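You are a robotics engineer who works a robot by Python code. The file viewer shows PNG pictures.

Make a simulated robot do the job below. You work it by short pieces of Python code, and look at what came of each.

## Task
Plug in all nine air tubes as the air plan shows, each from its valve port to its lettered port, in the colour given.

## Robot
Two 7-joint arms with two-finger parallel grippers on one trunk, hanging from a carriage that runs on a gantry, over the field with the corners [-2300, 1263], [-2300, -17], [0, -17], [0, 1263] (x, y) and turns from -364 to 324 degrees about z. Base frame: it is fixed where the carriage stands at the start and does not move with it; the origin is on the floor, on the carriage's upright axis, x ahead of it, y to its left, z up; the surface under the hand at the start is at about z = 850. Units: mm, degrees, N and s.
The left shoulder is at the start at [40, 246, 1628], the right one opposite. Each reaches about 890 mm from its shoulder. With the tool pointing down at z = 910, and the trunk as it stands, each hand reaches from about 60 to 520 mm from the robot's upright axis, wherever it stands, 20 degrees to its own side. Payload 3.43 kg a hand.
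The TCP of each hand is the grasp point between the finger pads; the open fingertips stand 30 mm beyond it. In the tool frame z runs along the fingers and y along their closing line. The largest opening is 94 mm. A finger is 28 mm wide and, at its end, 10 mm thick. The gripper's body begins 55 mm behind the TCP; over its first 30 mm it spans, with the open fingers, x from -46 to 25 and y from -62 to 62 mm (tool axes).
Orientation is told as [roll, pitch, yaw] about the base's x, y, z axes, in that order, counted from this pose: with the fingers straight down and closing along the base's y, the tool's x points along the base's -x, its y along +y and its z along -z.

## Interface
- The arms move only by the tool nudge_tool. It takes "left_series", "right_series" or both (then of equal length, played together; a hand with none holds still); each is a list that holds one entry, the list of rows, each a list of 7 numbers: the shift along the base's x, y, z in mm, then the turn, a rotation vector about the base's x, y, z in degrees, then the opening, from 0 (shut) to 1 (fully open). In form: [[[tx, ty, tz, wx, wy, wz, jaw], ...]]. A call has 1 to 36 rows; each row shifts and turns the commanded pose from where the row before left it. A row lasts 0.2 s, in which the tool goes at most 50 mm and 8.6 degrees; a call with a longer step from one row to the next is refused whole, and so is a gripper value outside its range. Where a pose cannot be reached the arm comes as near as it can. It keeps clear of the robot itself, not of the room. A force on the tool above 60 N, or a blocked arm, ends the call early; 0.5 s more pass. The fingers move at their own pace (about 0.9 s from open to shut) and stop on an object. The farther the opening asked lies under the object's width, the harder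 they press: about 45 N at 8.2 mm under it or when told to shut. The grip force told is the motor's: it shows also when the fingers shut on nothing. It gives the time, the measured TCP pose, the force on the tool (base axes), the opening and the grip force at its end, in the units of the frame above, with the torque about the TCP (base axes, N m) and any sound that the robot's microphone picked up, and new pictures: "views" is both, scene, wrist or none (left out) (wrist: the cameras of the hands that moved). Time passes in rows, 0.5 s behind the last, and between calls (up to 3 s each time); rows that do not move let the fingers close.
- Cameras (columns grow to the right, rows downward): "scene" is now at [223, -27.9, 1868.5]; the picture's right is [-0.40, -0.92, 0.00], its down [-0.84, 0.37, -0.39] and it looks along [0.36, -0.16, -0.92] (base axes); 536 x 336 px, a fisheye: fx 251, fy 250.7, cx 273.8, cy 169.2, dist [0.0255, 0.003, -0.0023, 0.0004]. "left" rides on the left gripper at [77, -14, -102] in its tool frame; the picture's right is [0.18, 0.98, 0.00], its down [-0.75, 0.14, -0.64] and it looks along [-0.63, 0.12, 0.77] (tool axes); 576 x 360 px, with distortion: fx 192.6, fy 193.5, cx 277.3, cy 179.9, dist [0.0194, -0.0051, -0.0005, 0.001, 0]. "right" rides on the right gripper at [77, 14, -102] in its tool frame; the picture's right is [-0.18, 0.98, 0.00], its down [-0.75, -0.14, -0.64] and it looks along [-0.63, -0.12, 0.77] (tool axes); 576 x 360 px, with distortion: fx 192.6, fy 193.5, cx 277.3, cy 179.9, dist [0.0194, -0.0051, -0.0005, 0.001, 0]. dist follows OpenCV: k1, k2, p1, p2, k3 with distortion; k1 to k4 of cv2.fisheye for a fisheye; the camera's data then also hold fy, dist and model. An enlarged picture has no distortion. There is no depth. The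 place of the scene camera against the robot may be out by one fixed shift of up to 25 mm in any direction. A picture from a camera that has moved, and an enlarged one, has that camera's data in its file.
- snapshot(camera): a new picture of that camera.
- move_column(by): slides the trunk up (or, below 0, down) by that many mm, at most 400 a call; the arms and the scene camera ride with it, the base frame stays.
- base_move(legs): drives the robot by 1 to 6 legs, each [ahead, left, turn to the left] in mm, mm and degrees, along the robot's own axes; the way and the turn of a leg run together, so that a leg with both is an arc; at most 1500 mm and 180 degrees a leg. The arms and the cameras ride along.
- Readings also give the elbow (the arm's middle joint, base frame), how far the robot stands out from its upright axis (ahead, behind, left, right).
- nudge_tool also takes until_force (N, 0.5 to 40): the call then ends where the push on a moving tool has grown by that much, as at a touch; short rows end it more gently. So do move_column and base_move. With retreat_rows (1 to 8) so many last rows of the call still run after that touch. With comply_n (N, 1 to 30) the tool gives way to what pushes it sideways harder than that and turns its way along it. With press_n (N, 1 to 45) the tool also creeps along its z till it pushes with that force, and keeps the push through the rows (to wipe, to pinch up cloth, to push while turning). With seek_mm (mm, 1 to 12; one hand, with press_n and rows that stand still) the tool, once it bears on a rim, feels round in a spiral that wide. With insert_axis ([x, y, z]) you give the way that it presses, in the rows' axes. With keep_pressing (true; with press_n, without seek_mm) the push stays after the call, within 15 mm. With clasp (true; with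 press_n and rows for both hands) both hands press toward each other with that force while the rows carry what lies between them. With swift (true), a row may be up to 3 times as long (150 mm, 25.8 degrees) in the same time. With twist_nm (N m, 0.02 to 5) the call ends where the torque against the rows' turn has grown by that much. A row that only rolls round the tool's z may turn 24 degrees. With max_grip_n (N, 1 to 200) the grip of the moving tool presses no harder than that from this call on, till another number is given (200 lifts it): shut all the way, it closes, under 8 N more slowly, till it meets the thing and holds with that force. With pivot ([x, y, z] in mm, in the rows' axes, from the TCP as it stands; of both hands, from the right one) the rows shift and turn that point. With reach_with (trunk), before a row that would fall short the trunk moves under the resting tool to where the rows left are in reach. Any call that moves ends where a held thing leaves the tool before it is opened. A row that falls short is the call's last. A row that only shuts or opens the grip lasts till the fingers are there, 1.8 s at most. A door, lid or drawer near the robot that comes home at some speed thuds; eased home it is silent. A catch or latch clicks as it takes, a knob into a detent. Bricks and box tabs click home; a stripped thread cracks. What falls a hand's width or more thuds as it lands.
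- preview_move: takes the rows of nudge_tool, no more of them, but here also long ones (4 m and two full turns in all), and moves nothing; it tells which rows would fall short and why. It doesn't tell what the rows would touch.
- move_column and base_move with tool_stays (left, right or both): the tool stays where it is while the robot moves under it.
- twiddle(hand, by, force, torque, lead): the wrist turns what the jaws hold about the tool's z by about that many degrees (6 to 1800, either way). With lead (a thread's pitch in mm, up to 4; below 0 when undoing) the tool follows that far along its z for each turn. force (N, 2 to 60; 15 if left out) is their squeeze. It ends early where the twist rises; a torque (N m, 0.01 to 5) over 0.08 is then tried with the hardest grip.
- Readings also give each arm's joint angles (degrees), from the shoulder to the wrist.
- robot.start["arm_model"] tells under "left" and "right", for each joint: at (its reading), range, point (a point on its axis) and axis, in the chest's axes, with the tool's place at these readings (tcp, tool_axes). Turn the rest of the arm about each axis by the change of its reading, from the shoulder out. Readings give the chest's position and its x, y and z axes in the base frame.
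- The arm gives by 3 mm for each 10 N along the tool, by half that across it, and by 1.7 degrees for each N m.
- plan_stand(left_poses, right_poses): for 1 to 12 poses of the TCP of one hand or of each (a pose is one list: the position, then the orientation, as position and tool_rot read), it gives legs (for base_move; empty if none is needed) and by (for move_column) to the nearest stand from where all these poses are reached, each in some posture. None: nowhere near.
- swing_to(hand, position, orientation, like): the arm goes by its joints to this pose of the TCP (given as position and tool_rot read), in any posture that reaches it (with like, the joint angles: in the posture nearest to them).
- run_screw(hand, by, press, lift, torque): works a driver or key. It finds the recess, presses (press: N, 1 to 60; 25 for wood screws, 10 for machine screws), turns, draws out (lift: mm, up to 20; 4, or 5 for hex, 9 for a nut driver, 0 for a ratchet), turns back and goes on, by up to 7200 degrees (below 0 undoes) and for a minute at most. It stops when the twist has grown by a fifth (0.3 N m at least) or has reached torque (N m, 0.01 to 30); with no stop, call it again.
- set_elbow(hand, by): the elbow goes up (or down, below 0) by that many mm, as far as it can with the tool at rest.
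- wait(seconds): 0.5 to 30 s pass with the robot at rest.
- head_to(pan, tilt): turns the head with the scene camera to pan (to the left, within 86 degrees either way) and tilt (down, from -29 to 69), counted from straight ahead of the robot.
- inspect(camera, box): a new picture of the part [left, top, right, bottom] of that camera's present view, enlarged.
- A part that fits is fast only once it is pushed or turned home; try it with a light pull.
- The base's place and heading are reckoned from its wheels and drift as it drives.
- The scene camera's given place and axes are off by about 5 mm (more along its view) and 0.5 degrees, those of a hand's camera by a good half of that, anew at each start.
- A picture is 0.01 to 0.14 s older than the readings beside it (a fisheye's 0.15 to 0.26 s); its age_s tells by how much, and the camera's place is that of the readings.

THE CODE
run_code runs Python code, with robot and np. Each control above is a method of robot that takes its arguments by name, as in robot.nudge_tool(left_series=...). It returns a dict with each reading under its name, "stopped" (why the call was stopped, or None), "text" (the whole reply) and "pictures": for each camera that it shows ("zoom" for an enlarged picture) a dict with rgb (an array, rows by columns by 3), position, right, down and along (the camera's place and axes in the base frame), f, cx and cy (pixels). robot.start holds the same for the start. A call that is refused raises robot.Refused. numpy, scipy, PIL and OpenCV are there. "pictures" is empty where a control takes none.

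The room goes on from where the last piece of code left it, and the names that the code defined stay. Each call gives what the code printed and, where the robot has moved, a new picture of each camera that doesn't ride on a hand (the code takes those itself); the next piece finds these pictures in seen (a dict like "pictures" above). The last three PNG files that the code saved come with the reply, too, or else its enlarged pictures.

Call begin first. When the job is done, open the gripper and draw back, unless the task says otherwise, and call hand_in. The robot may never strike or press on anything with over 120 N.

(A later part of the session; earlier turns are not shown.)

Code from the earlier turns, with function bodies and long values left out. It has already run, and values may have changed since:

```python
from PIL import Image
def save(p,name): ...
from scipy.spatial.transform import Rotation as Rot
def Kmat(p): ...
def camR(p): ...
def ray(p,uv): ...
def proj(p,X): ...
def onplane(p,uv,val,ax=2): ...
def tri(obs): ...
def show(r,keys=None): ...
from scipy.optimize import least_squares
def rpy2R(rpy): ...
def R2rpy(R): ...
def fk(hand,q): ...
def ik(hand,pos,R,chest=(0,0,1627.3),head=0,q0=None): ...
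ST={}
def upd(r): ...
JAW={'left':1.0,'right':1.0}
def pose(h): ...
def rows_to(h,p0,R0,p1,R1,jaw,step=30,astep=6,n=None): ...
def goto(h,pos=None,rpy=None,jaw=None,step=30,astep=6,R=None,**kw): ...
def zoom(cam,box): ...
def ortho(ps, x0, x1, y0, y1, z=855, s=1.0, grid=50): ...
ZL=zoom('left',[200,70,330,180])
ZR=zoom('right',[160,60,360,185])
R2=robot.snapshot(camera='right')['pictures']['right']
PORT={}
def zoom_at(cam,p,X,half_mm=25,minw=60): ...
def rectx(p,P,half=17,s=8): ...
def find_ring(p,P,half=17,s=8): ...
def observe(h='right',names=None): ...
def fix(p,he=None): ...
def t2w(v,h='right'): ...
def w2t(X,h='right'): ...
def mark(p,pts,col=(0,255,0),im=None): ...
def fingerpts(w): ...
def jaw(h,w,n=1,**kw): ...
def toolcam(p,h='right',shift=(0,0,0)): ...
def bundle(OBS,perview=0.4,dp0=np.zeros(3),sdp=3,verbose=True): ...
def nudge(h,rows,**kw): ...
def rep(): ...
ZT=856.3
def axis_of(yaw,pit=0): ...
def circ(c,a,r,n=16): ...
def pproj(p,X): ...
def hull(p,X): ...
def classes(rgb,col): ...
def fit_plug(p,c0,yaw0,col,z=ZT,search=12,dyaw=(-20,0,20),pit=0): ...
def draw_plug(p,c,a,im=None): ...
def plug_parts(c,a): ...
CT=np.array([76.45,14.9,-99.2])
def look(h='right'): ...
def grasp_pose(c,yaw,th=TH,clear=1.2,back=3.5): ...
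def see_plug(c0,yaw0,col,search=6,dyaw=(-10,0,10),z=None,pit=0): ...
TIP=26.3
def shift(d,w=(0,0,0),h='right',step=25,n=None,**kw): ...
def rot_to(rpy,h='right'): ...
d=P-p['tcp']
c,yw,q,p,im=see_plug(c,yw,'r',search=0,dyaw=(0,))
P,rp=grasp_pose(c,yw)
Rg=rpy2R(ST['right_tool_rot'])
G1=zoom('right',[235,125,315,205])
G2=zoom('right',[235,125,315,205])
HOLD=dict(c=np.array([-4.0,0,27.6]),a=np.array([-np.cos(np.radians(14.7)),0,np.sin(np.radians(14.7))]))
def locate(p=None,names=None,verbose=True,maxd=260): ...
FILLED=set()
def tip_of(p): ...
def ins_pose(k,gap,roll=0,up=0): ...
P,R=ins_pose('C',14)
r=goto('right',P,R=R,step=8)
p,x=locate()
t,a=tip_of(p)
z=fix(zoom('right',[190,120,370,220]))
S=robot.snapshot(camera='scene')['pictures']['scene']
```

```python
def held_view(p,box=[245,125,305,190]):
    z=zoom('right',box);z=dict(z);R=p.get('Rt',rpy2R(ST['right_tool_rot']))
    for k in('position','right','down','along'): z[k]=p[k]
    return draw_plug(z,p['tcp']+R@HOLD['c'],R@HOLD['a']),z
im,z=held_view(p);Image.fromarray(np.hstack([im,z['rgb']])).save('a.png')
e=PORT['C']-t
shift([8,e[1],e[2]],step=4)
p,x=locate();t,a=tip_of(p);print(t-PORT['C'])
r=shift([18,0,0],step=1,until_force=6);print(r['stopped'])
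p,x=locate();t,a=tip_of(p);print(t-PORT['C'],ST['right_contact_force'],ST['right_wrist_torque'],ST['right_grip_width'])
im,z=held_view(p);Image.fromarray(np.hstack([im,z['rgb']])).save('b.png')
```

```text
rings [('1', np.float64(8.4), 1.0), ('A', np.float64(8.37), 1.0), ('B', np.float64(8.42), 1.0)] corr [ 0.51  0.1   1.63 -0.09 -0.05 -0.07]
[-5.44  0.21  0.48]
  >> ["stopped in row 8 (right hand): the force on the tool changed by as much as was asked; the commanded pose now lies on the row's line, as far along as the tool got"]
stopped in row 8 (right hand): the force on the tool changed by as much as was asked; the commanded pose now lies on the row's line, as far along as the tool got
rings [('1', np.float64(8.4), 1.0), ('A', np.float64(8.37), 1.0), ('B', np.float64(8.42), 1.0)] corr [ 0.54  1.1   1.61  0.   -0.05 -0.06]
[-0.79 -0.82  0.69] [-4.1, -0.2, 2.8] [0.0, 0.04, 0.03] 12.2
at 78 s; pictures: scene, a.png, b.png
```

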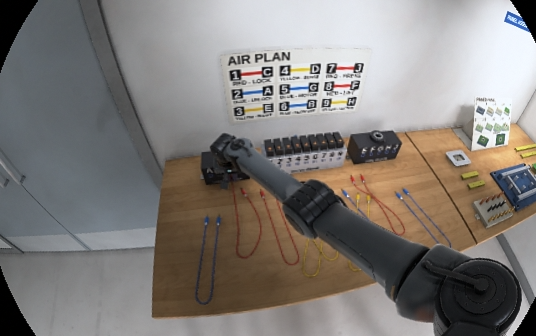

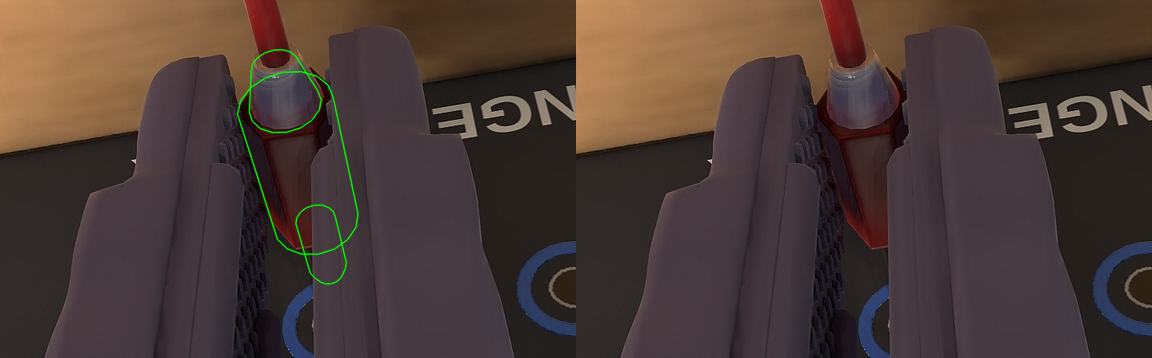

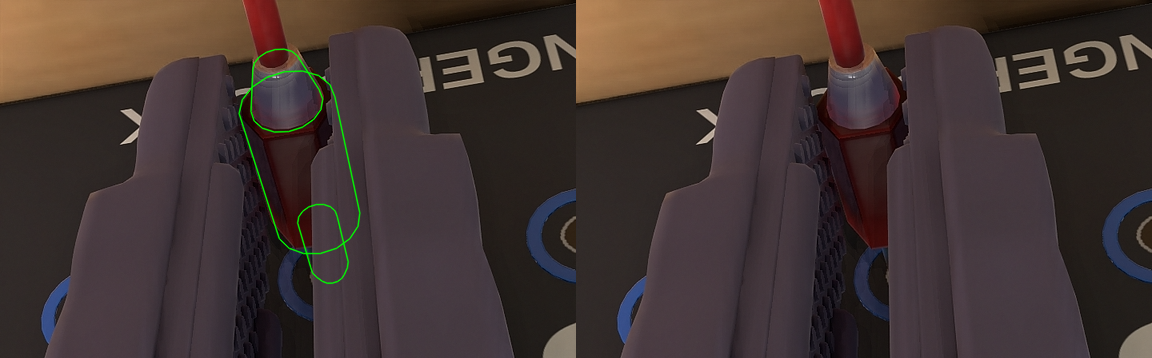

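```python
def state(k,wait=True):
    if wait: upd(robot.wait(seconds=0.5))
    p,x=locate(verbose=False);t,a=tip_of(p);print('tip',t-PORT[k],'F',ST['right_contact_force'],'T',ST['right_wrist_torque'],'w',ST['right_grip_width']);return p,t-PORT[k]
shift([-1,0.5,1.5]);state('C')
r=shift([16,0,0],step=1,until_force=6);print(r['stopped'] is not None)
p,e=state('C')
im,z=held_view(p);Image.fromarray(np.hstack([im,z['rgb']])).save('b.png')
```

```text
tip [-1.76 -1.15  1.95] F [-1.2, 0.0, -0.5] T [0.05, 0.03, -0.02] w 12.2
  >> ["stopped in row 10 (right hand): the force on the tool changed by as much as was asked; the commanded pose now lies on the row's line, as far along as the tool got"]
True
tip [ 6.41 -0.43  2.1 ] F [-2.4, 0.6, 0.4] T [0.03, 0.06, 0.05] w 12.2
at 83 s; pictures: scene, b.png
```

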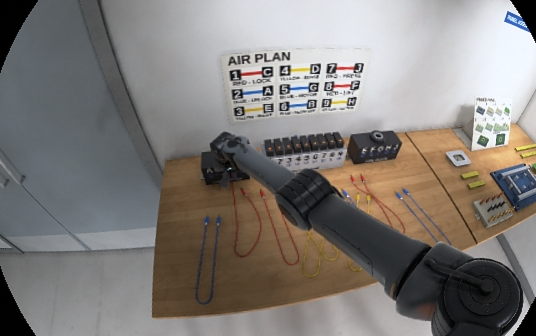

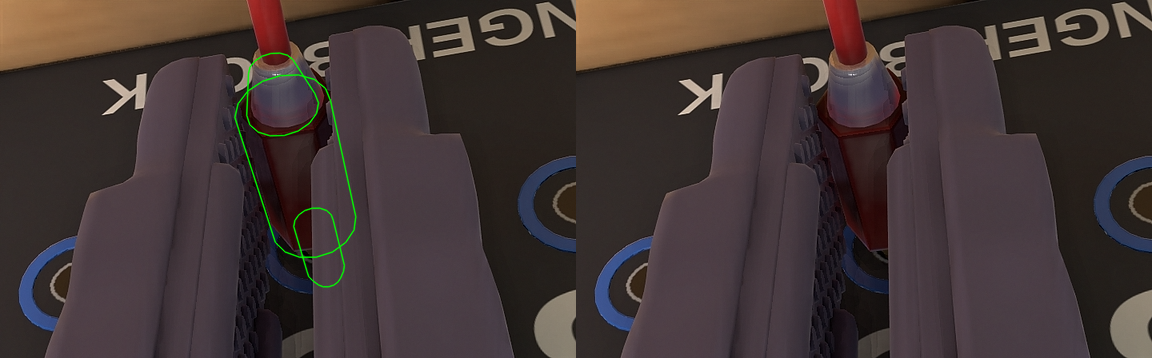

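```python
r=shift([12,0,0],step=0.8,until_force=20);print(r['text'])
p,e=state('C')
im,z=held_view(p);Image.fromarray(np.hstack([im,z['rgb']])).save('b.png')
```

```text
>> ['right hand out of reach, approached as far as the arm can: row 7 (row 7: the arm is stretched; short by 3.0 mm and 0.0 degrees)']
time_s: 84.2
left_position: [133.3, 493.3, 1117.7]
left_tool_rot: [0.2, -44.2, 42.4]
left_contact_force: [0.2, 0.2, -0.3]
left_wrist_torque: [-0.02, -0.03, 0.0]
left_grip_width: 94.0
left_finger_force: 0.0
left_joint angles: [-5.8, -3.8, 4.0, 143.9, 8.9, -93.9, -14.3]
left_elbow: [-125.5, 191.9, 1007.8]
right_position: [837.6, 138.1, 930.9]
right_tool_rot: [0.5, -14.5, -0.1]
right_contact_force: [-7.3, 1.8, 2.7]
right_wrist_torque: [0.06, 0.11, 0.04]
right_grip_width: 12.2
right_finger_force: 44.7
right_joint angles: [63.3, 15.5, 0.2, 12.4, -0.1, -63.5, 29.2]
right_elbow: [482.1, -16.3, 1228.5]
right hand out of reach, approached as far as the arm can: row 7 (row 7: the arm is stretched; short by 3.0 mm and 0.0 degrees)
right joints allow a turn about the tool's z of: [150.0, -210.0]
trunk travel left (down, up): [-502.0, 279.0]
robot x, y, heading: [-0.5, -0.4, 42.2]
stands out: [752.0, 94.0, 336.0, 505.0]
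chest position: [-1.3, 0.4, 1348.2]
chest axes: [[0.7387, 0.6741, -0.0004], [-0.6741, 0.7387, 0.0008], [0.0008, -0.0003, 1.0]]
head pan, tilt: [-51.9, 48.0]
tip [ 6.63 -0.47  1.03] F [-7.8, 1.8, 2.6] T [0.07, 0.1, 0.12] w 12.2
at 85 s; pictures: scene, b.png
```

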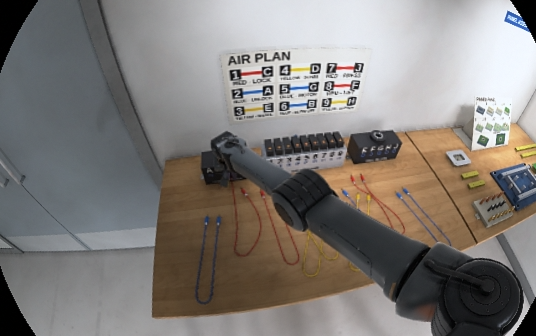

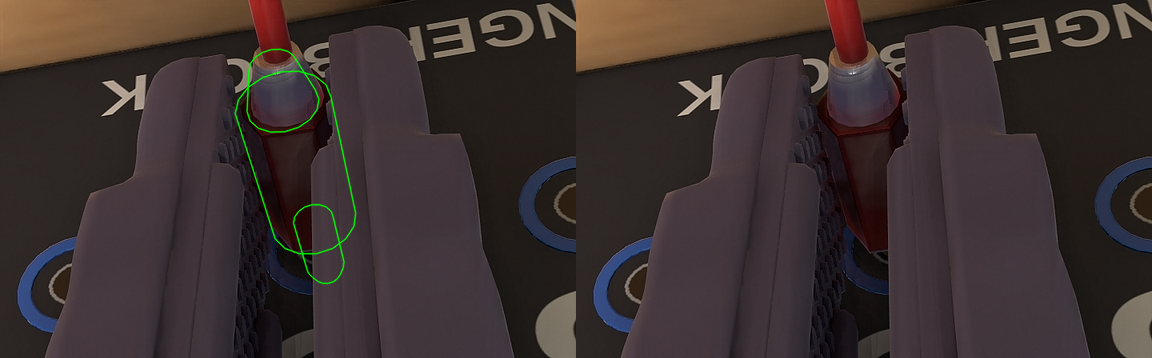

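```python
r=shift([-12,0,0],step=1.5);p,e=state('C')
r=shift([-25,0,3],step=5);p,e=state('C')
r=upd(robot.base_move(legs=[[0,0,20]],tool_stays='right'));show(r,['right','robot','chest p']);print(r['text'][-150:])
r=upd(robot.move_column(by=-50,tool_stays='right'));show(r,['right','robot','chest p'])
r=upd(robot.head_to(pan=-66,tilt=48))
p,x=locate()
```

```text
tip [-2.48 -2.59  2.63] F [0.3, -0.3, -0.1] T [-0.02, -0.03, 0.04] w 12.2
tip [-28.55  -1.61   5.86] F [-0.1, 0.5, 0.7] T [0.03, 0.01, -0.02] w 12.2
stopped None; right_position [802.3, 137.0, 936.3]; right_tool_rot [0.3, -14.9, 0.1]; right_contact_force [0.5, -0.9, -0.2]; right_grip_width 12.2; right_elbow [428.4, -22.4, 1075.6]; right_joint angles [22.2, 22.5, 30.8, 71.5, 1.1, -88.6, 24.9]; robot x, y, heading [1.5, -3.3, 62.6]; chest position [0.5, -0.7, 1348.8]; 
0, 681.0]
chest position: [0.5, -0.7, 1348.8]
chest axes: [[0.464, 0.8858, 0.0], [-0.8858, 0.464, 0.0], [0.0, 0.0, 1.0]]
head pan, tilt: [-51.9, 48.0]
stopped None; right_position [801.4, 135.9, 936.4]; right_tool_rot [0.3, -14.9, 0.0]; right_contact_force [-0.1, -0.3, -1.2]; right_grip_width 12.2; right_elbow [436.7, -18.7, 1031.3]; right_joint angles [23.6, 23.7, 30.4, 76.7, 2.8, -95.5, 23.0]; robot x, y, heading [1.4, -3.3, 62.5]; chest position [0.1, -0.3, 1298.7]; 
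rings [('1', np.float64(8.35), 1.0), ('A', np.float64(8.34), 1.0), ('B', np.float64(8.38), 1.0)] corr [-0.35  0.82  0.99 -0.11 -0.02 -0.03]
at 95 s; pictures: scene, 367_zoom.png, 368_zoom.png, 369_zoom.png
```

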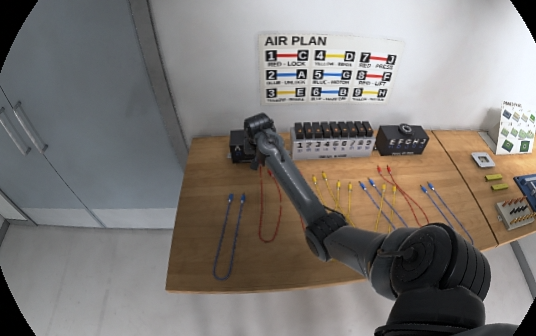

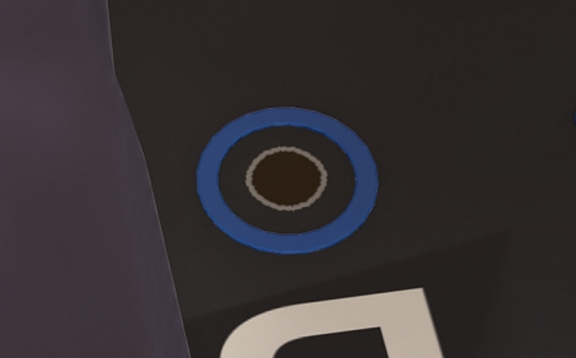

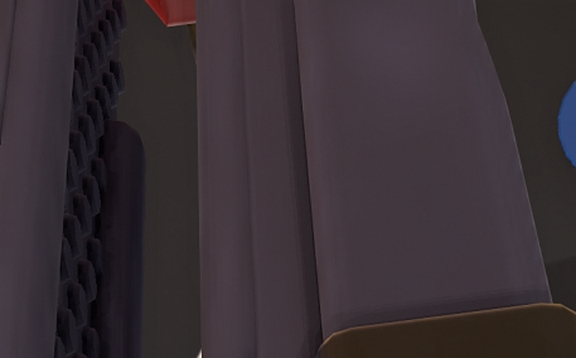

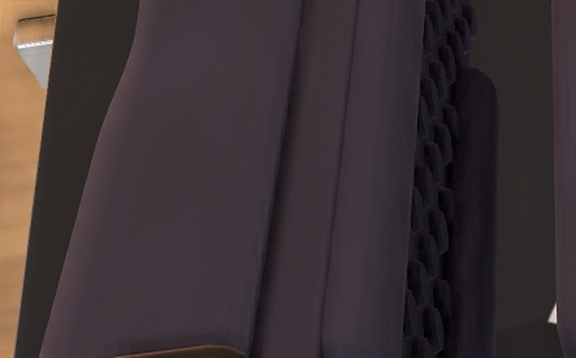

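```python
r=upd(robot.move_column(by=55,tool_stays='right'))
Rn=rpy2R([0,-14.7,0]);HOLD['c']=HOLD['c']+np.array([1.2,0.4,-1.8])@Rn
def align(k,gap=7,roll=0,tol=0.5,n=4):
    for i in range(n):
        p,x=locate(verbose=False);t,a=tip_of(p);e=PORT[k]+[-gap,0,0]-t
        P,R=ins_pose(k,gap,roll);w=Rot.from_matrix(R@p.get('Rt',rpy2R(ST['right_tool_rot'])).T).as_rotvec(degrees=True)
        print(' align',i,e,w,'corr',None if x is None else x[:3])
        if np.hypot(e[1],e[2])<tol and abs(e[0])<2.5 and np.linalg.norm(w)<0.7: break
        if np.linalg.norm(w)>0.5: shift(P-p['tcp'],w,step=8)
        else: shift(e,step=8)
    return p
p=align('C')
r=shift([18,0,0],step=1,until_force=6);p,e=state('C')
if e[0]>3:
    r=shift([14,0,0],step=0.8,until_force=22);print(r['text'][-500:]);p,e=state('C')
im,z=held_view(p);Image.fromarray(np.hstack([im,z['rgb']])).save('b.png')
```

```text
align 0 [20.49  1.8  -3.34] [-0.2   0.12 -0.04] corr [-0.34  0.81  0.88]
 align 1 [-0.2  -0.13 -0.51] [-0.31  0.24  0.06] corr [0.76 0.08 0.89]
 align 2 [-0.15 -0.51  0.51] [-0.24  0.15  0.02] corr [ 0.37 -0.1   1.57]
 align 3 [ 0.05  0.73 -0.49] [-0.22  0.23 -0.01] corr [0.61 0.31 0.77]
  >> ["stopped in row 18 (right hand): the force on the tool changed by as much as was asked; the commanded pose now lies on the row's line, as far along as the tool got"]
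tip [ 7.44  1.07 -0.15] F [-1.8, -0.6, 2.1] T [0.0, 0.04, -0.01] w 12.2
  >> ["stopped in row 17 (right hand): the force on the tool changed by as much as was asked; the commanded pose now lies on the row's line, as far along as the tool got"]
ints allow a turn about the tool's z of: [300.0, -290.0]
trunk travel left (down, up): [-505.0, 276.0]
robot x, y, heading: [1.6, -3.3, 62.5]
stands out: [561.0, 94.0, 336.0, 714.0]
chest position: [-1.9, -0.3, 1352.3]
chest axes: [[0.4644, 0.8856, -0.0006], [-0.8856, 0.4644, 0.0008], [0.001, 0.0002, 1.0]]
head pan, tilt: [-66.0, 48.0]
stopped in row 17 (right hand): the force on the tool changed by as much as was asked; the commanded pose now lies on the row's line, as far along as the tool got
tip [ 9.7   0.19 -1.9 ] F [-7.7, -1.8, 1.7] T [-0.03, 0.33, -0.05] w 11.0
at 108 s; pictures: scene, b.png
```

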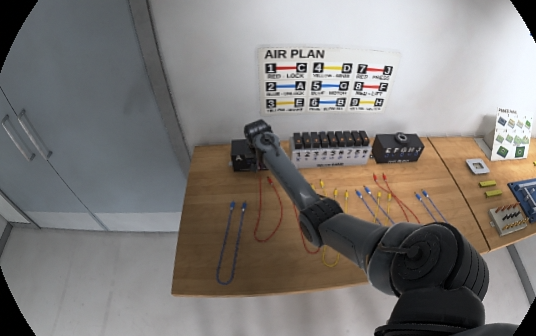

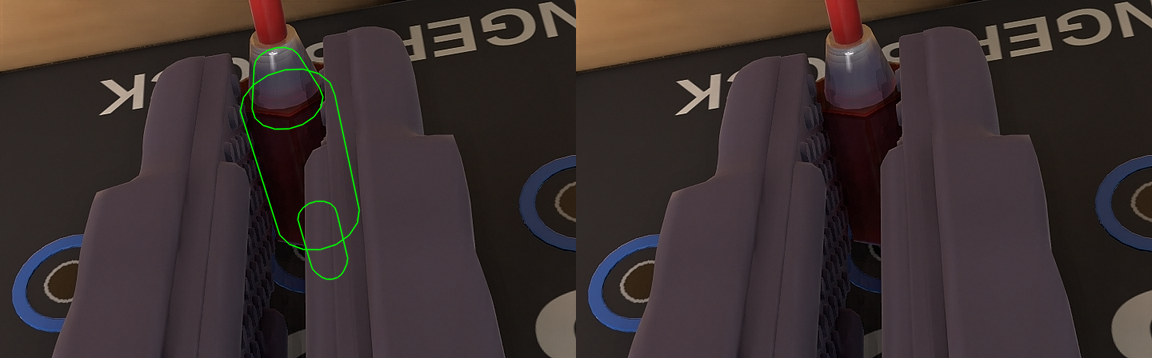

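```python
def step_push(k,dx,lat=True):
    F=np.array(ST['right_contact_force'])
    d=np.array([dx,0,0.]); 
    if lat: d[1:]=np.clip(F[1:]*0.25,-1,1)
    r=nudge('right',[[*map(float,d/2),0,0,0,JAW['right']]]*2+[[0,0,0,0,0,0,JAW['right']]]*3)
    p,x=locate(verbose=False);t,a=tip_of(p)
    print('tip',t-PORT[k],'F',ST['right_contact_force'],'T',ST['right_wrist_torque'],'w',ST['right_grip_width'],ST['right_tool_rot'],[ (kk,v) for kk,v in r.items() if 'sound' in kk]);return p,t-PORT[k]
for i in range(7):
    p,e=step_push('C',2)
    if ST['right_contact_force'][0]<-30: break
im,z=held_view(p);Image.fromarray(np.hstack([im,z['rgb']])).save('b.png')
```

```text
tip [ 9.87 -0.   -1.68] F [-13.5, -2.3, 4.9] T [-0.06, 0.29, -0.09] w 11.0 [-0.3, -13.8, -0.2] []
tip [ 9.94  0.35 -1.68] F [-16.0, -0.7, 3.6] T [-0.04, 0.38, -0.02] w 11.0 [-0.2, -13.5, 0.0] []
tip [ 9.74 -0.47 -1.62] F [-17.7, -0.1, 2.4] T [-0.03, 0.49, -0.01] w 11.0 [-0.2, -13.4, 0.1] []
tip [ 9.88  0.5  -1.73] F [-21.2, -0.4, 2.8] T [-0.08, 0.56, -0.05] w 11.0 [0.0, -13.1, 0.3] []
tip [10.08 -0.05 -1.55] F [-25.1, -0.7, 4.0] T [-0.02, 0.67, -0.03] w 11.0 [-0.1, -12.9, 0.2] []
tip [12.71  0.05 -1.38] F [-22.4, 0.0, 0.2] T [0.01, 0.75, -0.02] w 10.9 [-0.1, -12.7, 0.2] []
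  >> ['heard: snap']
tip [13.86  0.41 -1.32] F [-21.9, -0.2, 1.2] T [0.0, 0.77, -0.02] w 10.9 [-0.1, -12.7, 0.3] []
at 115 s; pictures: scene, b.png
```

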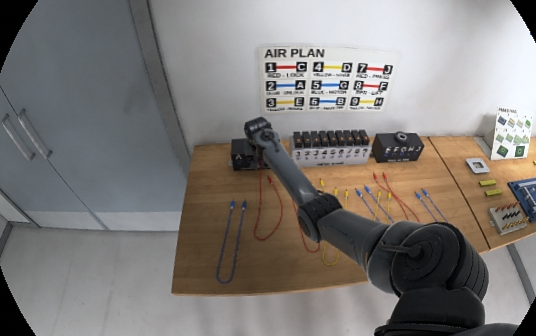

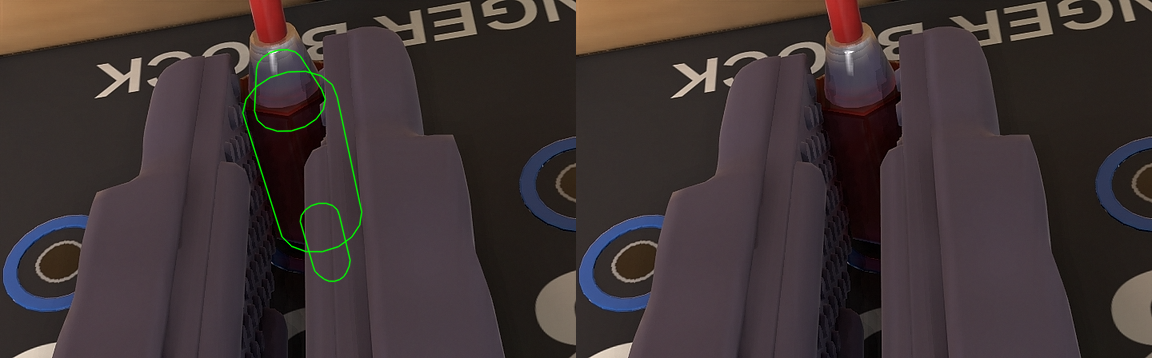

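```python
print([k for k in r.keys()])
for i in range(4):
    p,e=step_push('C',2)
    if ST['right_contact_force'][0]<-30: break
def unload(k,target=0):
    for i in range(5):
        F=np.array(ST['right_contact_force'])
        if abs(F[0]-target)<2.5: break
        p,e=step_push(k,float(np.clip((F[0]-target)*0.45,-8,8)))
unload('C',0);unload('C',8);unload('C',0)
r=jaw('right',22);print(ST['right_grip_width'],ST['right_contact_force'])
save(zoom('right',[235,120,325,210]),'a.png')
shift([-8,0,45],step=12)
r=goto('right',[800,60,975],[0,-15,25]);p=look();save(zoom_at('right',p,PORT['C']+[-10,0,0],40),'b.png')
```

```text
['stopped', 'text', 'time_s', 'left_position', 'left_tool_rot', 'left_contact_force', 'left_wrist_torque', 'left_grip_width', 'left_finger_force', 'left_joint angles', 'left_elbow', 'right_position', 'right_tool_rot', 'right_contact_force', 'right_wrist_torque', 'right_grip_width', 'right_finger_force', 'right_joint angles', 'right_elbow', "right joints allow a turn about the tool's z of", 'trunk travel left (down, up)', 'robot x, y, heading', 'stands out', 'chest position', 'chest axes', 'head pan, tilt', 'stopped in row 17 (right hand)', 'pictures']
tip [14.82  0.12 -1.21] F [-25.3, 0.0, 3.8] T [-0.01, 0.84, -0.02] w 10.9 [-0.2, -12.5, 0.3] []
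tip [15.76  0.25 -1.06] F [-30.7, 0.1, 6.9] T [-0.02, 0.88, -0.03] w 10.9 [-0.2, -12.2, 0.3] []
tip [15.87 -0.31 -0.06] F [-6.4, 2.9, -7.4] T [0.08, 0.6, 0.06] w 10.9 [0.1, -13.4, 0.3] []
tip [15.75  0.27 -0.2 ] F [-3.1, 3.3, -8.2] T [0.03, 0.53, 0.07] w 10.9 [0.2, -13.6, 0.3] []
tip [15.48  0.03  0.03] F [-1.9, 1.5, -9.9] T [0.01, 0.43, 0.05] w 10.9 [0.2, -13.9, 0.1] []
tip [15.42 -0.18  1.04] F [5.1, 3.7, -11.5] T [0.08, 0.21, 0.09] w 10.9 [0.5, -14.5, 0.0] []
tip [15.26 -0.24  1.07] F [6.5, 1.8, -8.5] T [0.06, 0.11, 0.07] w 10.9 [0.4, -14.9, -0.1] []
tip [15.31  0.06  0.85] F [-0.5, -1.9, 0.0] T [-0.04, 0.1, -0.07] w 10.9 [0.2, -14.7, -0.2] []
21.7 [-0.1, -0.5, 0.6]
at 128 s; pictures: scene, a.png, b.png
```

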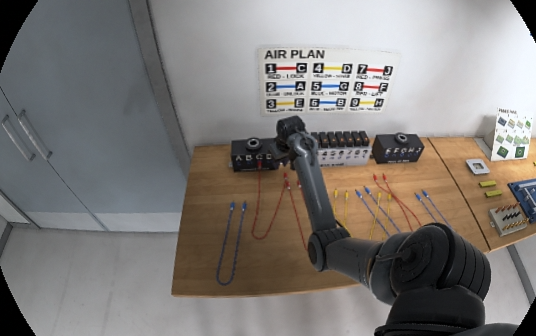

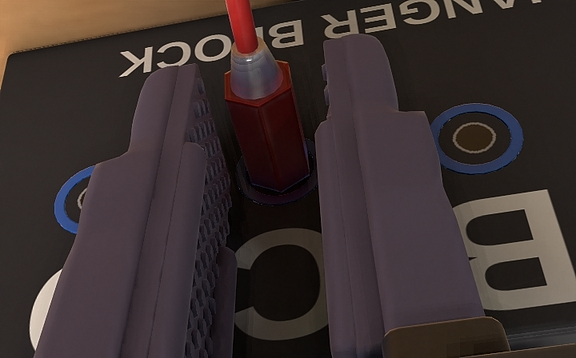

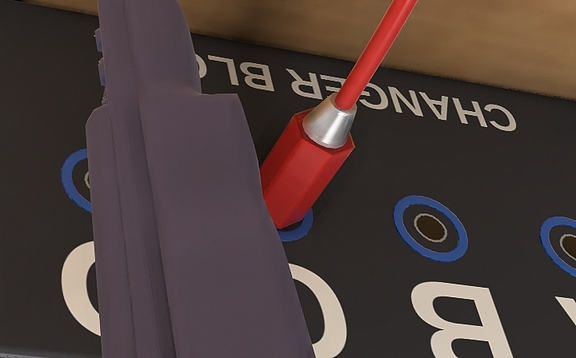

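```python
FILLED.add('C')
SOFF=np.zeros(3)
def scene_tiles(x0=420,x1=900,y0=-650,y1=320):
    S=robot.snapshot(camera='scene')['pictures']['scene'];ps=[]
    ny=int(np.ceil((y1-y0)/330));nx=int(np.ceil((x1-x0)/330))
    for i in range(nx):
        for j in range(ny):
            xa,xb=x0+(x1-x0)*i/nx,x0+(x1-x0)*(i+1)/nx;ya,yb=y0+(y1-y0)*j/ny,y0+(y1-y0)*(j+1)/ny
            uv=proj(S,[[x,y,856] for x in(xa,xb) for y in(ya,yb)]);lo=uv.min(0)-5;hi=uv.max(0)+5
            z=dict(zoom('scene',[max(0,lo[0]),max(0,lo[1]),min(536,hi[0]),min(336,hi[1])]));z['position']=z['position']+SOFF;ps.append(z)
    return ps
def survey(name='map.png',x0=420,x1=920,y0=-650,y1=320,s=1.2):
    ps=scene_tiles(x0,x1,y0,y1);Image.fromarray(ortho(ps,x0,x1,y0,y1,z=856,s=s)).save(name);return ps
def scene_offset():
    global SOFF
    S=robot.snapshot(camera='scene')['pictures']['scene'];obs=[]
    for k in PORT:
        if k in FILLED: continue
        z=zoom_at('scene',S,PORT[k]-SOFF,40);z=dict(z);z['position']=z['position']+SOFF
        d,im=find_ring(z,PORT[k],half=24,s=6)
        if d and d['cov']>0.95 and 7.5<d['rad']<9.5: obs.append((k,d['Q'],z['position']))
    A=np.eye(3)*0.003;b=np.zeros(3)
    for k,Q,o in obs:
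        d=(Q-o)/np.linalg.norm(Q-o);M=np.eye(3)-np.outer(d,d);A+=M;b+=M@(PORT[k]-o)
    SOFF=SOFF+np.linalg.solve(A,b);print([o[0] for o in obs],SOFF)
r=goto('right',[780,100,975],[0,-15,12],jaw=30/94)
scene_offset();scene_offset()
survey('a.png')
save(look(),'b.png')
```

```text
['2', '3', '4', '5', '6', '7', '8', '9', 'A', 'B', 'E', 'F', 'G', 'H', 'J'] [ 6.57 -9.55  1.61]
['2', '3', '4', '5', '6', '7', '8', '9', 'A', 'B', 'E', 'F', 'G', 'H', 'J'] [ 6.42 -9.54  1.7 ]
at 129 s; pictures: scene, a.png, b.png
```

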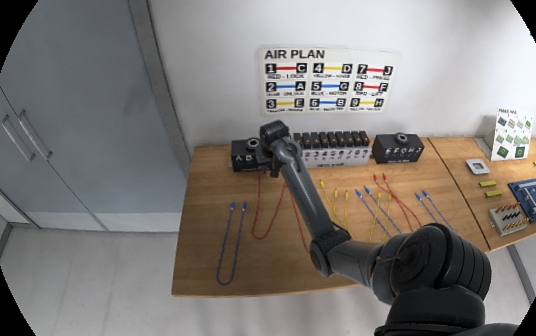

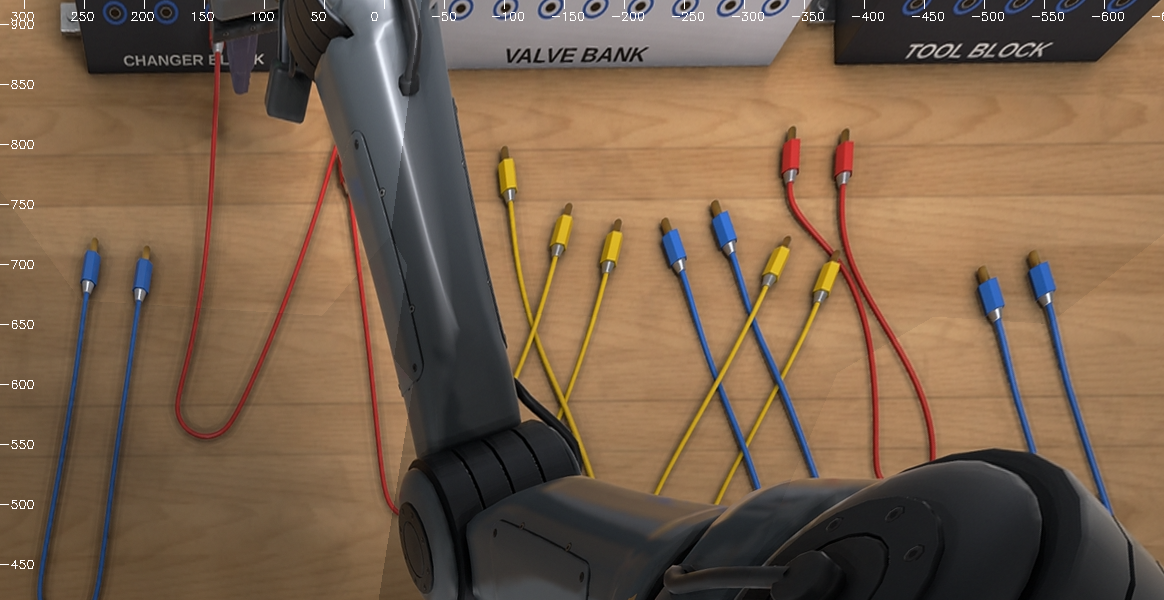

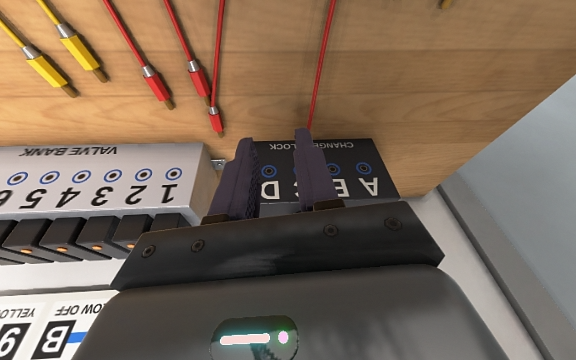

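```python
print('bank top',onplane(fix(R2),[(296,156.5)],868,0),'changer top',onplane(ZL,[(163,250),(413,287)],866,0))
print('solenoid', tri([(fix(R2),(315.5,180.5)),(ZR,(386,321))]))
def hand_tiles(p,x0,x1,y0,y1,cell=130):
    ps=[];ny=int(np.ceil((y1-y0)/cell));nx=int(np.ceil((x1-x0)/cell))
    for i in range(nx):
        for j in range(ny):
            xa,xb=x0+(x1-x0)*i/nx,x0+(x1-x0)*(i+1)/nx;ya,yb=y0+(y1-y0)*j/ny,y0+(y1-y0)*(j+1)/ny
            X=np.array([[x,y,856] for x in(xa,xb) for y in(ya,yb)])
            if np.min((X-p['position'])@p['along'])<25: continue
            uv=proj(p,X);lo=np.maximum(uv.min(0)-4,0);hi=np.minimum(uv.max(0)+4,[576,360])
            if np.all(hi-lo>12): ps.append(fix(zoom('right',[*lo,*hi])))
    return ps
def handmap(x0,x1,y0,y1,s=3,name='a.png',grid=20):
    p=look();ps=hand_tiles(p,x0,x1,y0,y1);im=ortho(ps,x0,x1,y0,y1,z=ZT,s=s,grid=grid)
    if name: Image.fromarray(im).save(name)
    return im
r=goto('right',[830,10,975],[0,-10,0],jaw=60/94);show(r,['right'])
handmap(700,870,-130,150)
```

```text
bank top [ 868.   -318.08  951.74] changer top [[866.    63.63 947.65]
 [866.   240.97 944.71]]
solenoid (array([ 875.51, -297.07,  991.61]), array([1.41, 1.41]))
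stopped None; right_position [830.9, 9.0, 973.8]; right_tool_rot [0.3, -9.5, 0.0]; right_contact_force [0.1, 0.0, 0.4]; right_grip_width 60.0; right_elbow [448.8, -52.7, 1087.8]; right_joint angles [21.1, 27.2, 48.7, 72.7, -4.3, -97.1, 12.6];
at 130 s; pictures: scene, a.png
```

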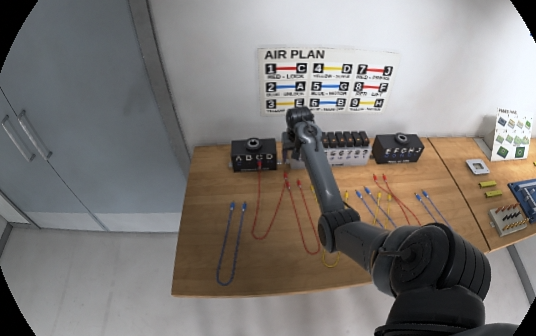

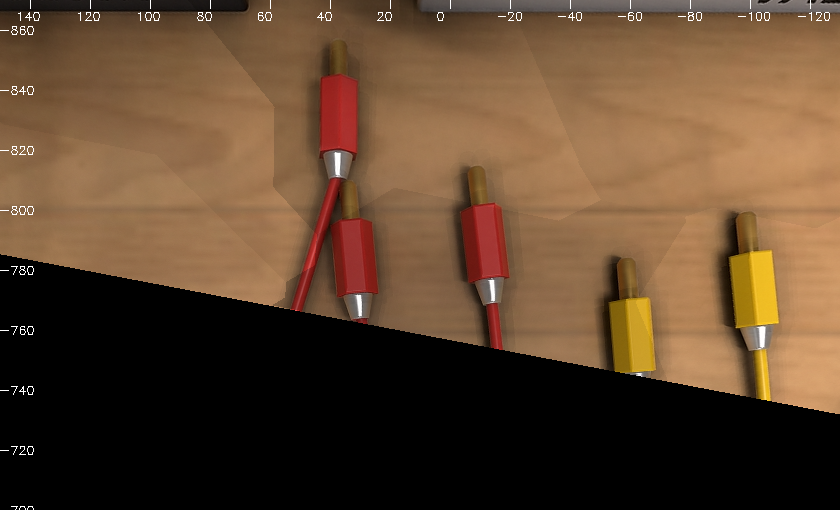

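```python
r=goto('right',[740,-20,990],[0,-30,-10],jaw=94/94);upd(robot.wait(seconds=0.5));pA,x=locate(verbose=False)
zA=fix(zoom_at('right',pA,[880,-50,975],50));save(zA,'a.png')
r=goto('right',[760,110,990],[0,-30,-25]);upd(robot.wait(seconds=0.5));pB,x=locate(verbose=False)
zB=fix(zoom_at('right',pB,[880,-50,975],50));save(zB,'b.png')
save(zoom_at('scene',robot.snapshot(camera='scene')['pictures']['scene'],t2w([0,0,-60]),110),'c.png')
```

```text
no ring seen
at 134 s; pictures: scene, a.png, b.png, c.png
```

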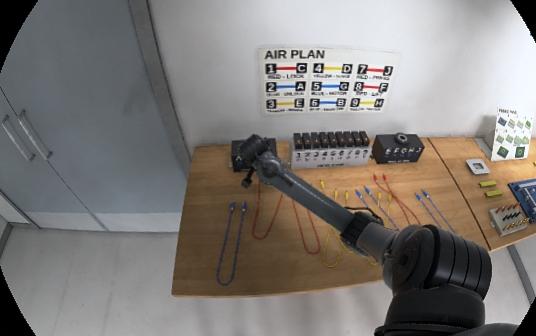

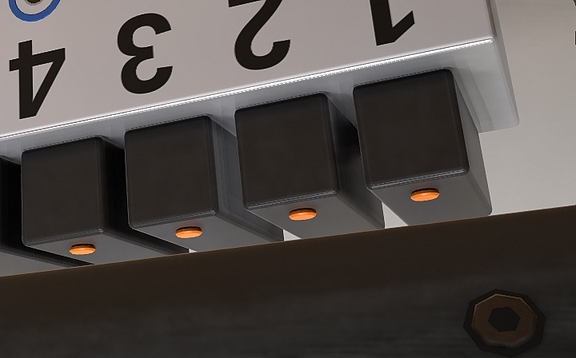

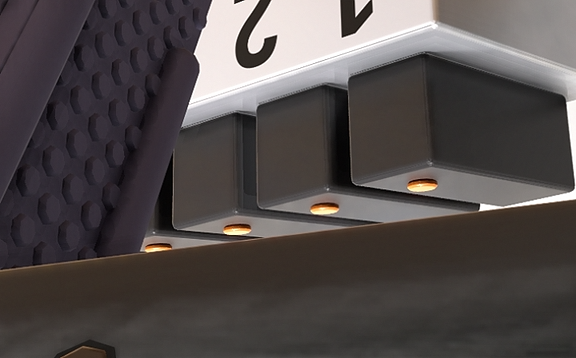

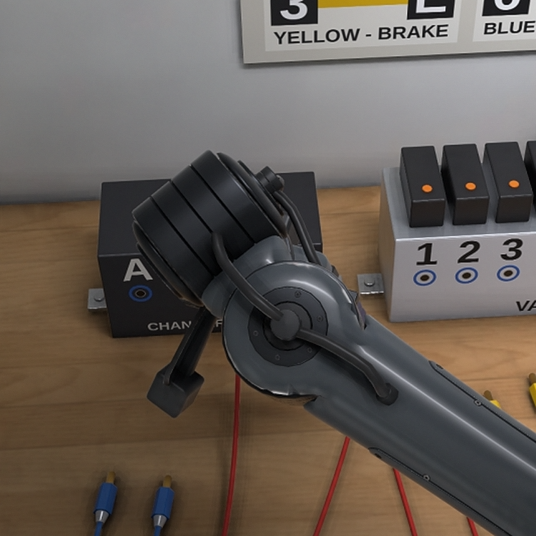

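```python
print('button1',tri([(zA,(425,196)),(zB,(422,187))]))
print('sol top front left',tri([(zA,(468,171)),(zB,(431,163))]))
print('sol top front right',tri([(zA,(368,186)),(zB,(351,182))]))
print('sol bottom front left',tri([(zA,(448,69)),(zB,(424,54))]))
print('bank top front left',tri([(zA,(492,38)),(zB,(436,21))]))
Image.fromarray(np.zeros((8,8,3),np.uint8)).save('a.png')
```

```text
button1 (array([893.36, -16.45, 982.02]), array([0.03, 0.03]))
sol top front left (array([880.73,  -2.92, 979.84]), array([0.08, 0.08]))
sol top front right (array([880.49, -29.42, 979.57]), array([0., 0.]))
sol bottom front left (array([881.36,  -3.39, 951.18]), array([0.03, 0.03]))
bank top front left (array([870.32,   9.8 , 948.59]), array([0.32, 0.32]))
at 134 s; pictures: a.png
```

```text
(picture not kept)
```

```python
r=goto('right',[740,0,1000],[0,-25,0])
r=upd(robot.move_column(by=272));show(r,['right','chest p'])
r=upd(robot.base_move(legs=[[0,0,-62]]));show(r,['right','left_p','robot'])
r=upd(robot.head_to(pan=-15,tilt=62))
ps=survey('a.png',x0=330,x1=920,y0=-800,y1=460,s=1.1)
S=robot.snapshot(camera='scene')['pictures']['scene']
save(zoom_at('scene',S,[600,-130,856],110),'b.png');save(zoom_at('scene',S,[600,-330,856],110),'c.png')
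```

```text
stopped None; right_position [739.7, 2.3, 1270.1]; right_tool_rot [0.3, -24.7, -0.3]; right_contact_force [0.3, 0.2, 0.1]; right_grip_width 93.8; right_elbow [341.0, -87.3, 1298.8]; right_joint angles [3.2, 12.5, 48.3, 106.6, -0.5, -94.1, 15.1]; chest position [-0.1, 0.4, 1624.2]; 
stopped None; left_position [435.4, 266.6, 1394.8]; right_position [333.6, -660.6, 1270.7]; right_tool_rot [0.3, -24.8, -63.7]; right_contact_force [0.4, 0.3, 0.7]; right_grip_width 93.8; right_elbow [73.4, -344.8, 1302.8]; right_joint angles [3.3, 12.5, 48.3, 106.7, -0.5, -94.2, 15.0]; robot x, y, heading [1.2, 1.3, -0.7];
at 144 s; pictures: scene, a.png, b.png, c.png
```

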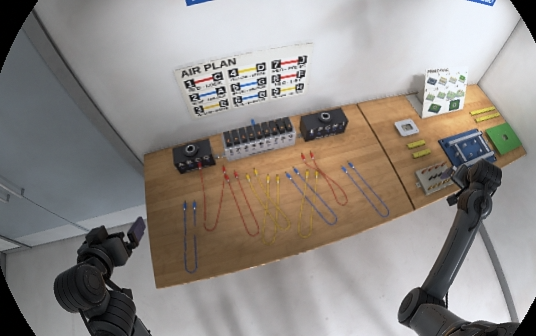

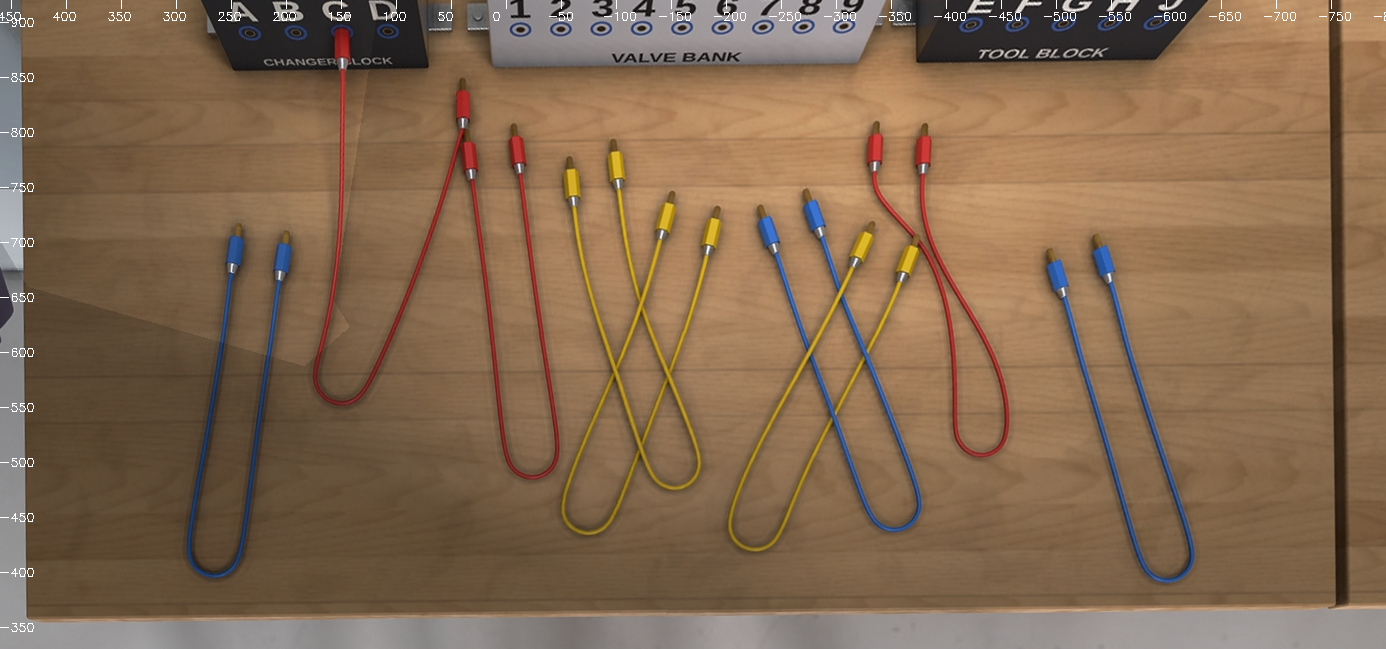

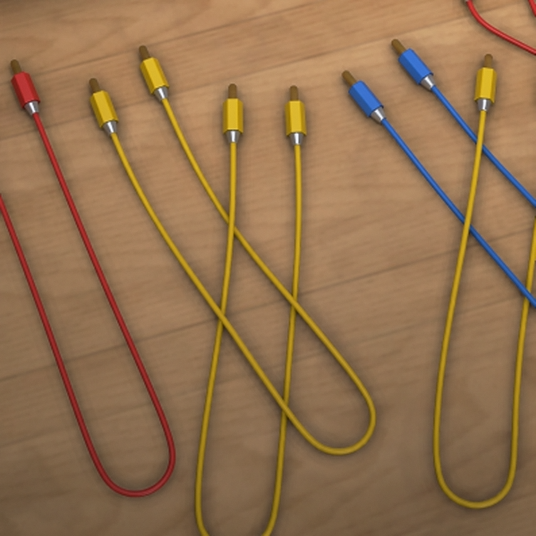

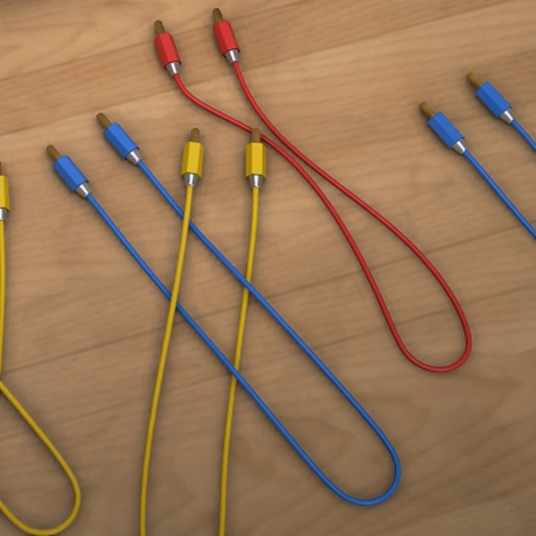

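```python
r=upd(robot.base_move(legs=[[0,0,23]]))
r=goto('right',[500,-300,1150],[0,0,-70],jaw=24/94);show(r,['right'])
r=goto('right',[490,-24,1080],[0,0,-84]);show(r,['right'])
r=upd(robot.move_column(by=-130));show(r,['right','robot','chest p'])
upd(robot.wait(seconds=0.5))
p=look();save(p,'b.png')
def apex_view(c,half=50,s=5,name='a.png',z=852):
    p=look();zz=fix(zoom_at('right',p,[c[0],c[1],z],half*1.1))
    im=ortho([zz],c[0]-half,c[0]+half,c[1]-half,c[1]+half,z=z,s=s,grid=10);Image.fromarray(im).save(name);print('tcp',p['tcp']);return p
apex_view([490,-24])
```

```text
stopped None; right_position [499.9, -301.3, 1152.0]; right_tool_rot [-0.1, -0.2, -70.1]; right_contact_force [-0.2, -0.4, -0.7]; right_grip_width 24.0; right_elbow [146.3, -238.8, 1285.4]; right_joint angles [-3.7, 2.6, 30.2, 105.5, 15.8, -104.3, 47.6]; 
stopped None; right_position [490.6, -26.0, 1078.9]; right_tool_rot [-0.3, 0.0, -83.9]; right_contact_force [-0.7, 0.1, -0.7]; right_grip_width 24.0; right_elbow [177.2, -190.0, 1286.9]; right_joint angles [3.5, 0.5, -11.1, 88.5, 29.7, -92.4, 88.1]; 
stopped None; right_position [489.7, -24.9, 949.1]; right_tool_rot [-0.2, 0.0, -83.8]; right_contact_force [-0.5, 0.5, 0.3]; right_grip_width 24.0; right_elbow [177.6, -189.0, 1157.7]; right_joint angles [3.0, 0.4, -10.1, 89.1, 25.5, -92.4, 91.2]; robot x, y, heading [-1.2, 0.4, 22.9]; chest position [-1.1, -0.0, 1494.1]; 
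tcp [490.02 -24.15 949.  ]
at 153 s; pictures: scene, b.png, a.png
```

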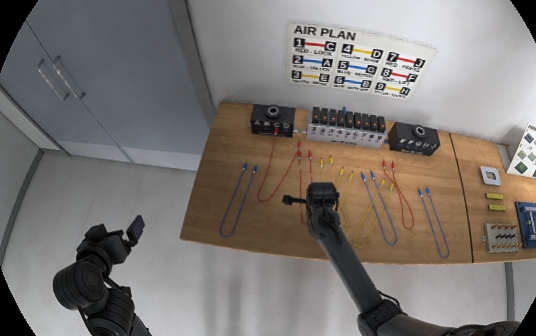

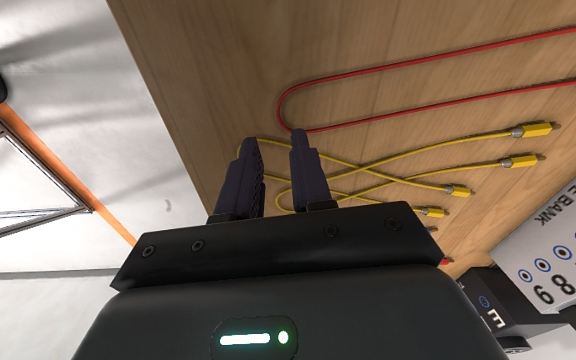

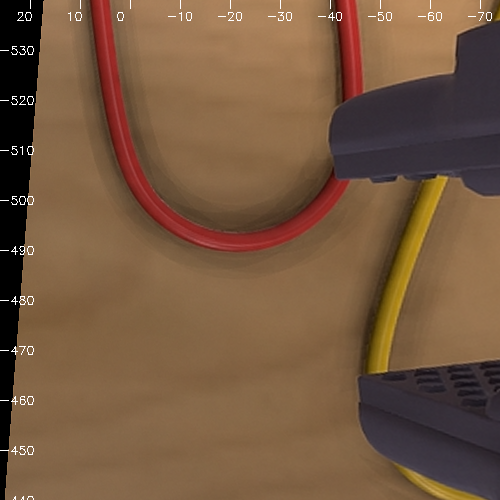

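```python
def touch_down(zexp,margin=4,force=3):
    p=look();dz=p['tcp'][2]-(zexp+margin)
    if dz>0.5: shift([0,0,-dz],step=12)
    r=shift([0,0,-(margin+4)],step=0.7,until_force=force) if True else None
    return r
def nudge(h,rows,**kw):
    r=robot.nudge_tool(**{h+'_series':[rows]},**kw); upd(r)
    extra=[l[:110] if 'force on the tool changed' not in l else l.split(' (')[0] for l in r['text'].split('\n') if not any(l.startswith(k) for k in ['time_s','left_','right_','trunk travel','robot x','stands out','chest','head pan','right joints allow','left joints allow'])]
    if extra: print('  >>',extra)
    return r
p=look();shift([494.5-p['tcp'][0],-21-p['tcp'][1],-45],step=12)
apex_view([490,-24],name='a.png')
r=touch_down(880);print(ST['right_position'],ST['right_contact_force'])
r=jaw('right',0,max_grip_n=20);print(ST['right_grip_width'],ST['right_finger_force'])
save(zoom('right',[200,90,360,200]),'b.png')
shift([0,0,60],step=10);print(ST['right_grip_width'],ST['right_finger_force'],ST['right_contact_force'])
save(look(),'c.png')
```

```text
tcp [493.35 -21.17 904.5 ]
  >> ['stopped in row 8']
[496.4, -22.3, 880.4] [-1.2, -0.4, 1.1]
2.7 45.2
3.3 20.7 [0.5, 0.3, -0.6]
at 160 s; pictures: scene, a.png, b.png, c.png
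```

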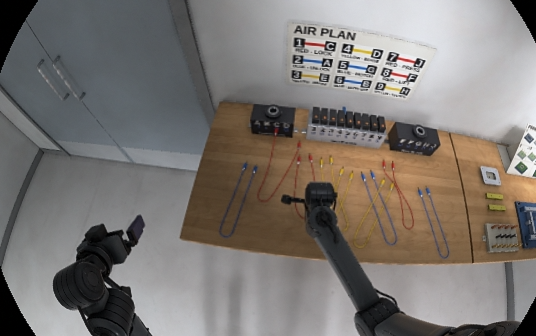

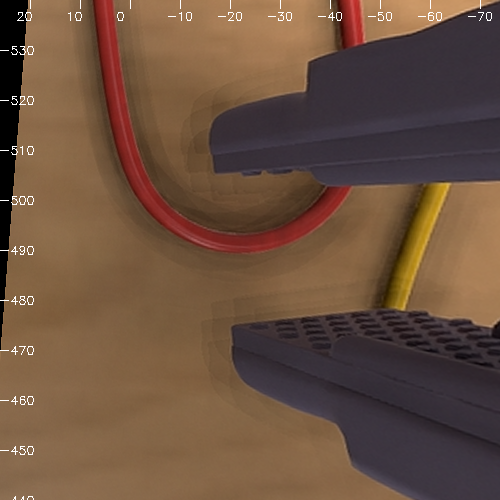

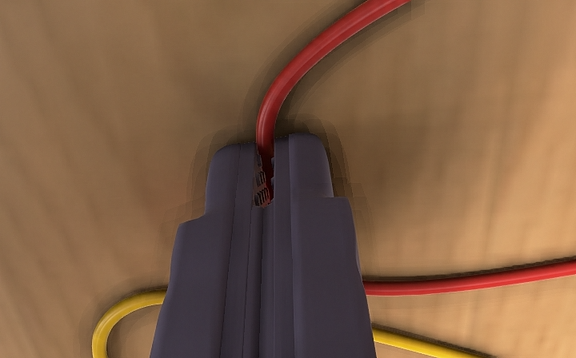

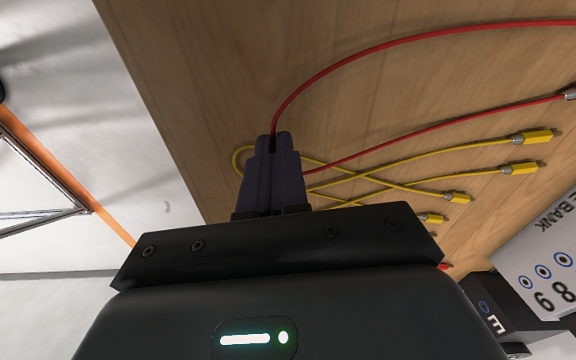

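```python
def sview(X,half,name=None):
    S=robot.snapshot(camera='scene')['pictures']['scene'];z=zoom_at('scene',S,np.array(X)-SOFF,half)
    if name: save(z,name)
    return z
shift([30,0,130],step=15);print(ST['right_grip_width'],ST['right_position'])
sview([600,-20,950],220,'a.png')
r=upd(robot.move_column(by=130));print(ST['right_grip_width'],ST['right_position'])
sview([560,-20,1020],220,'b.png')
save(look(),'c.png')
```

```text
3.3 [524.0, -21.1, 1071.4]
3.3 [523.9, -21.7, 1199.9]
at 166 s; pictures: scene, a.png, b.png, c.png
```

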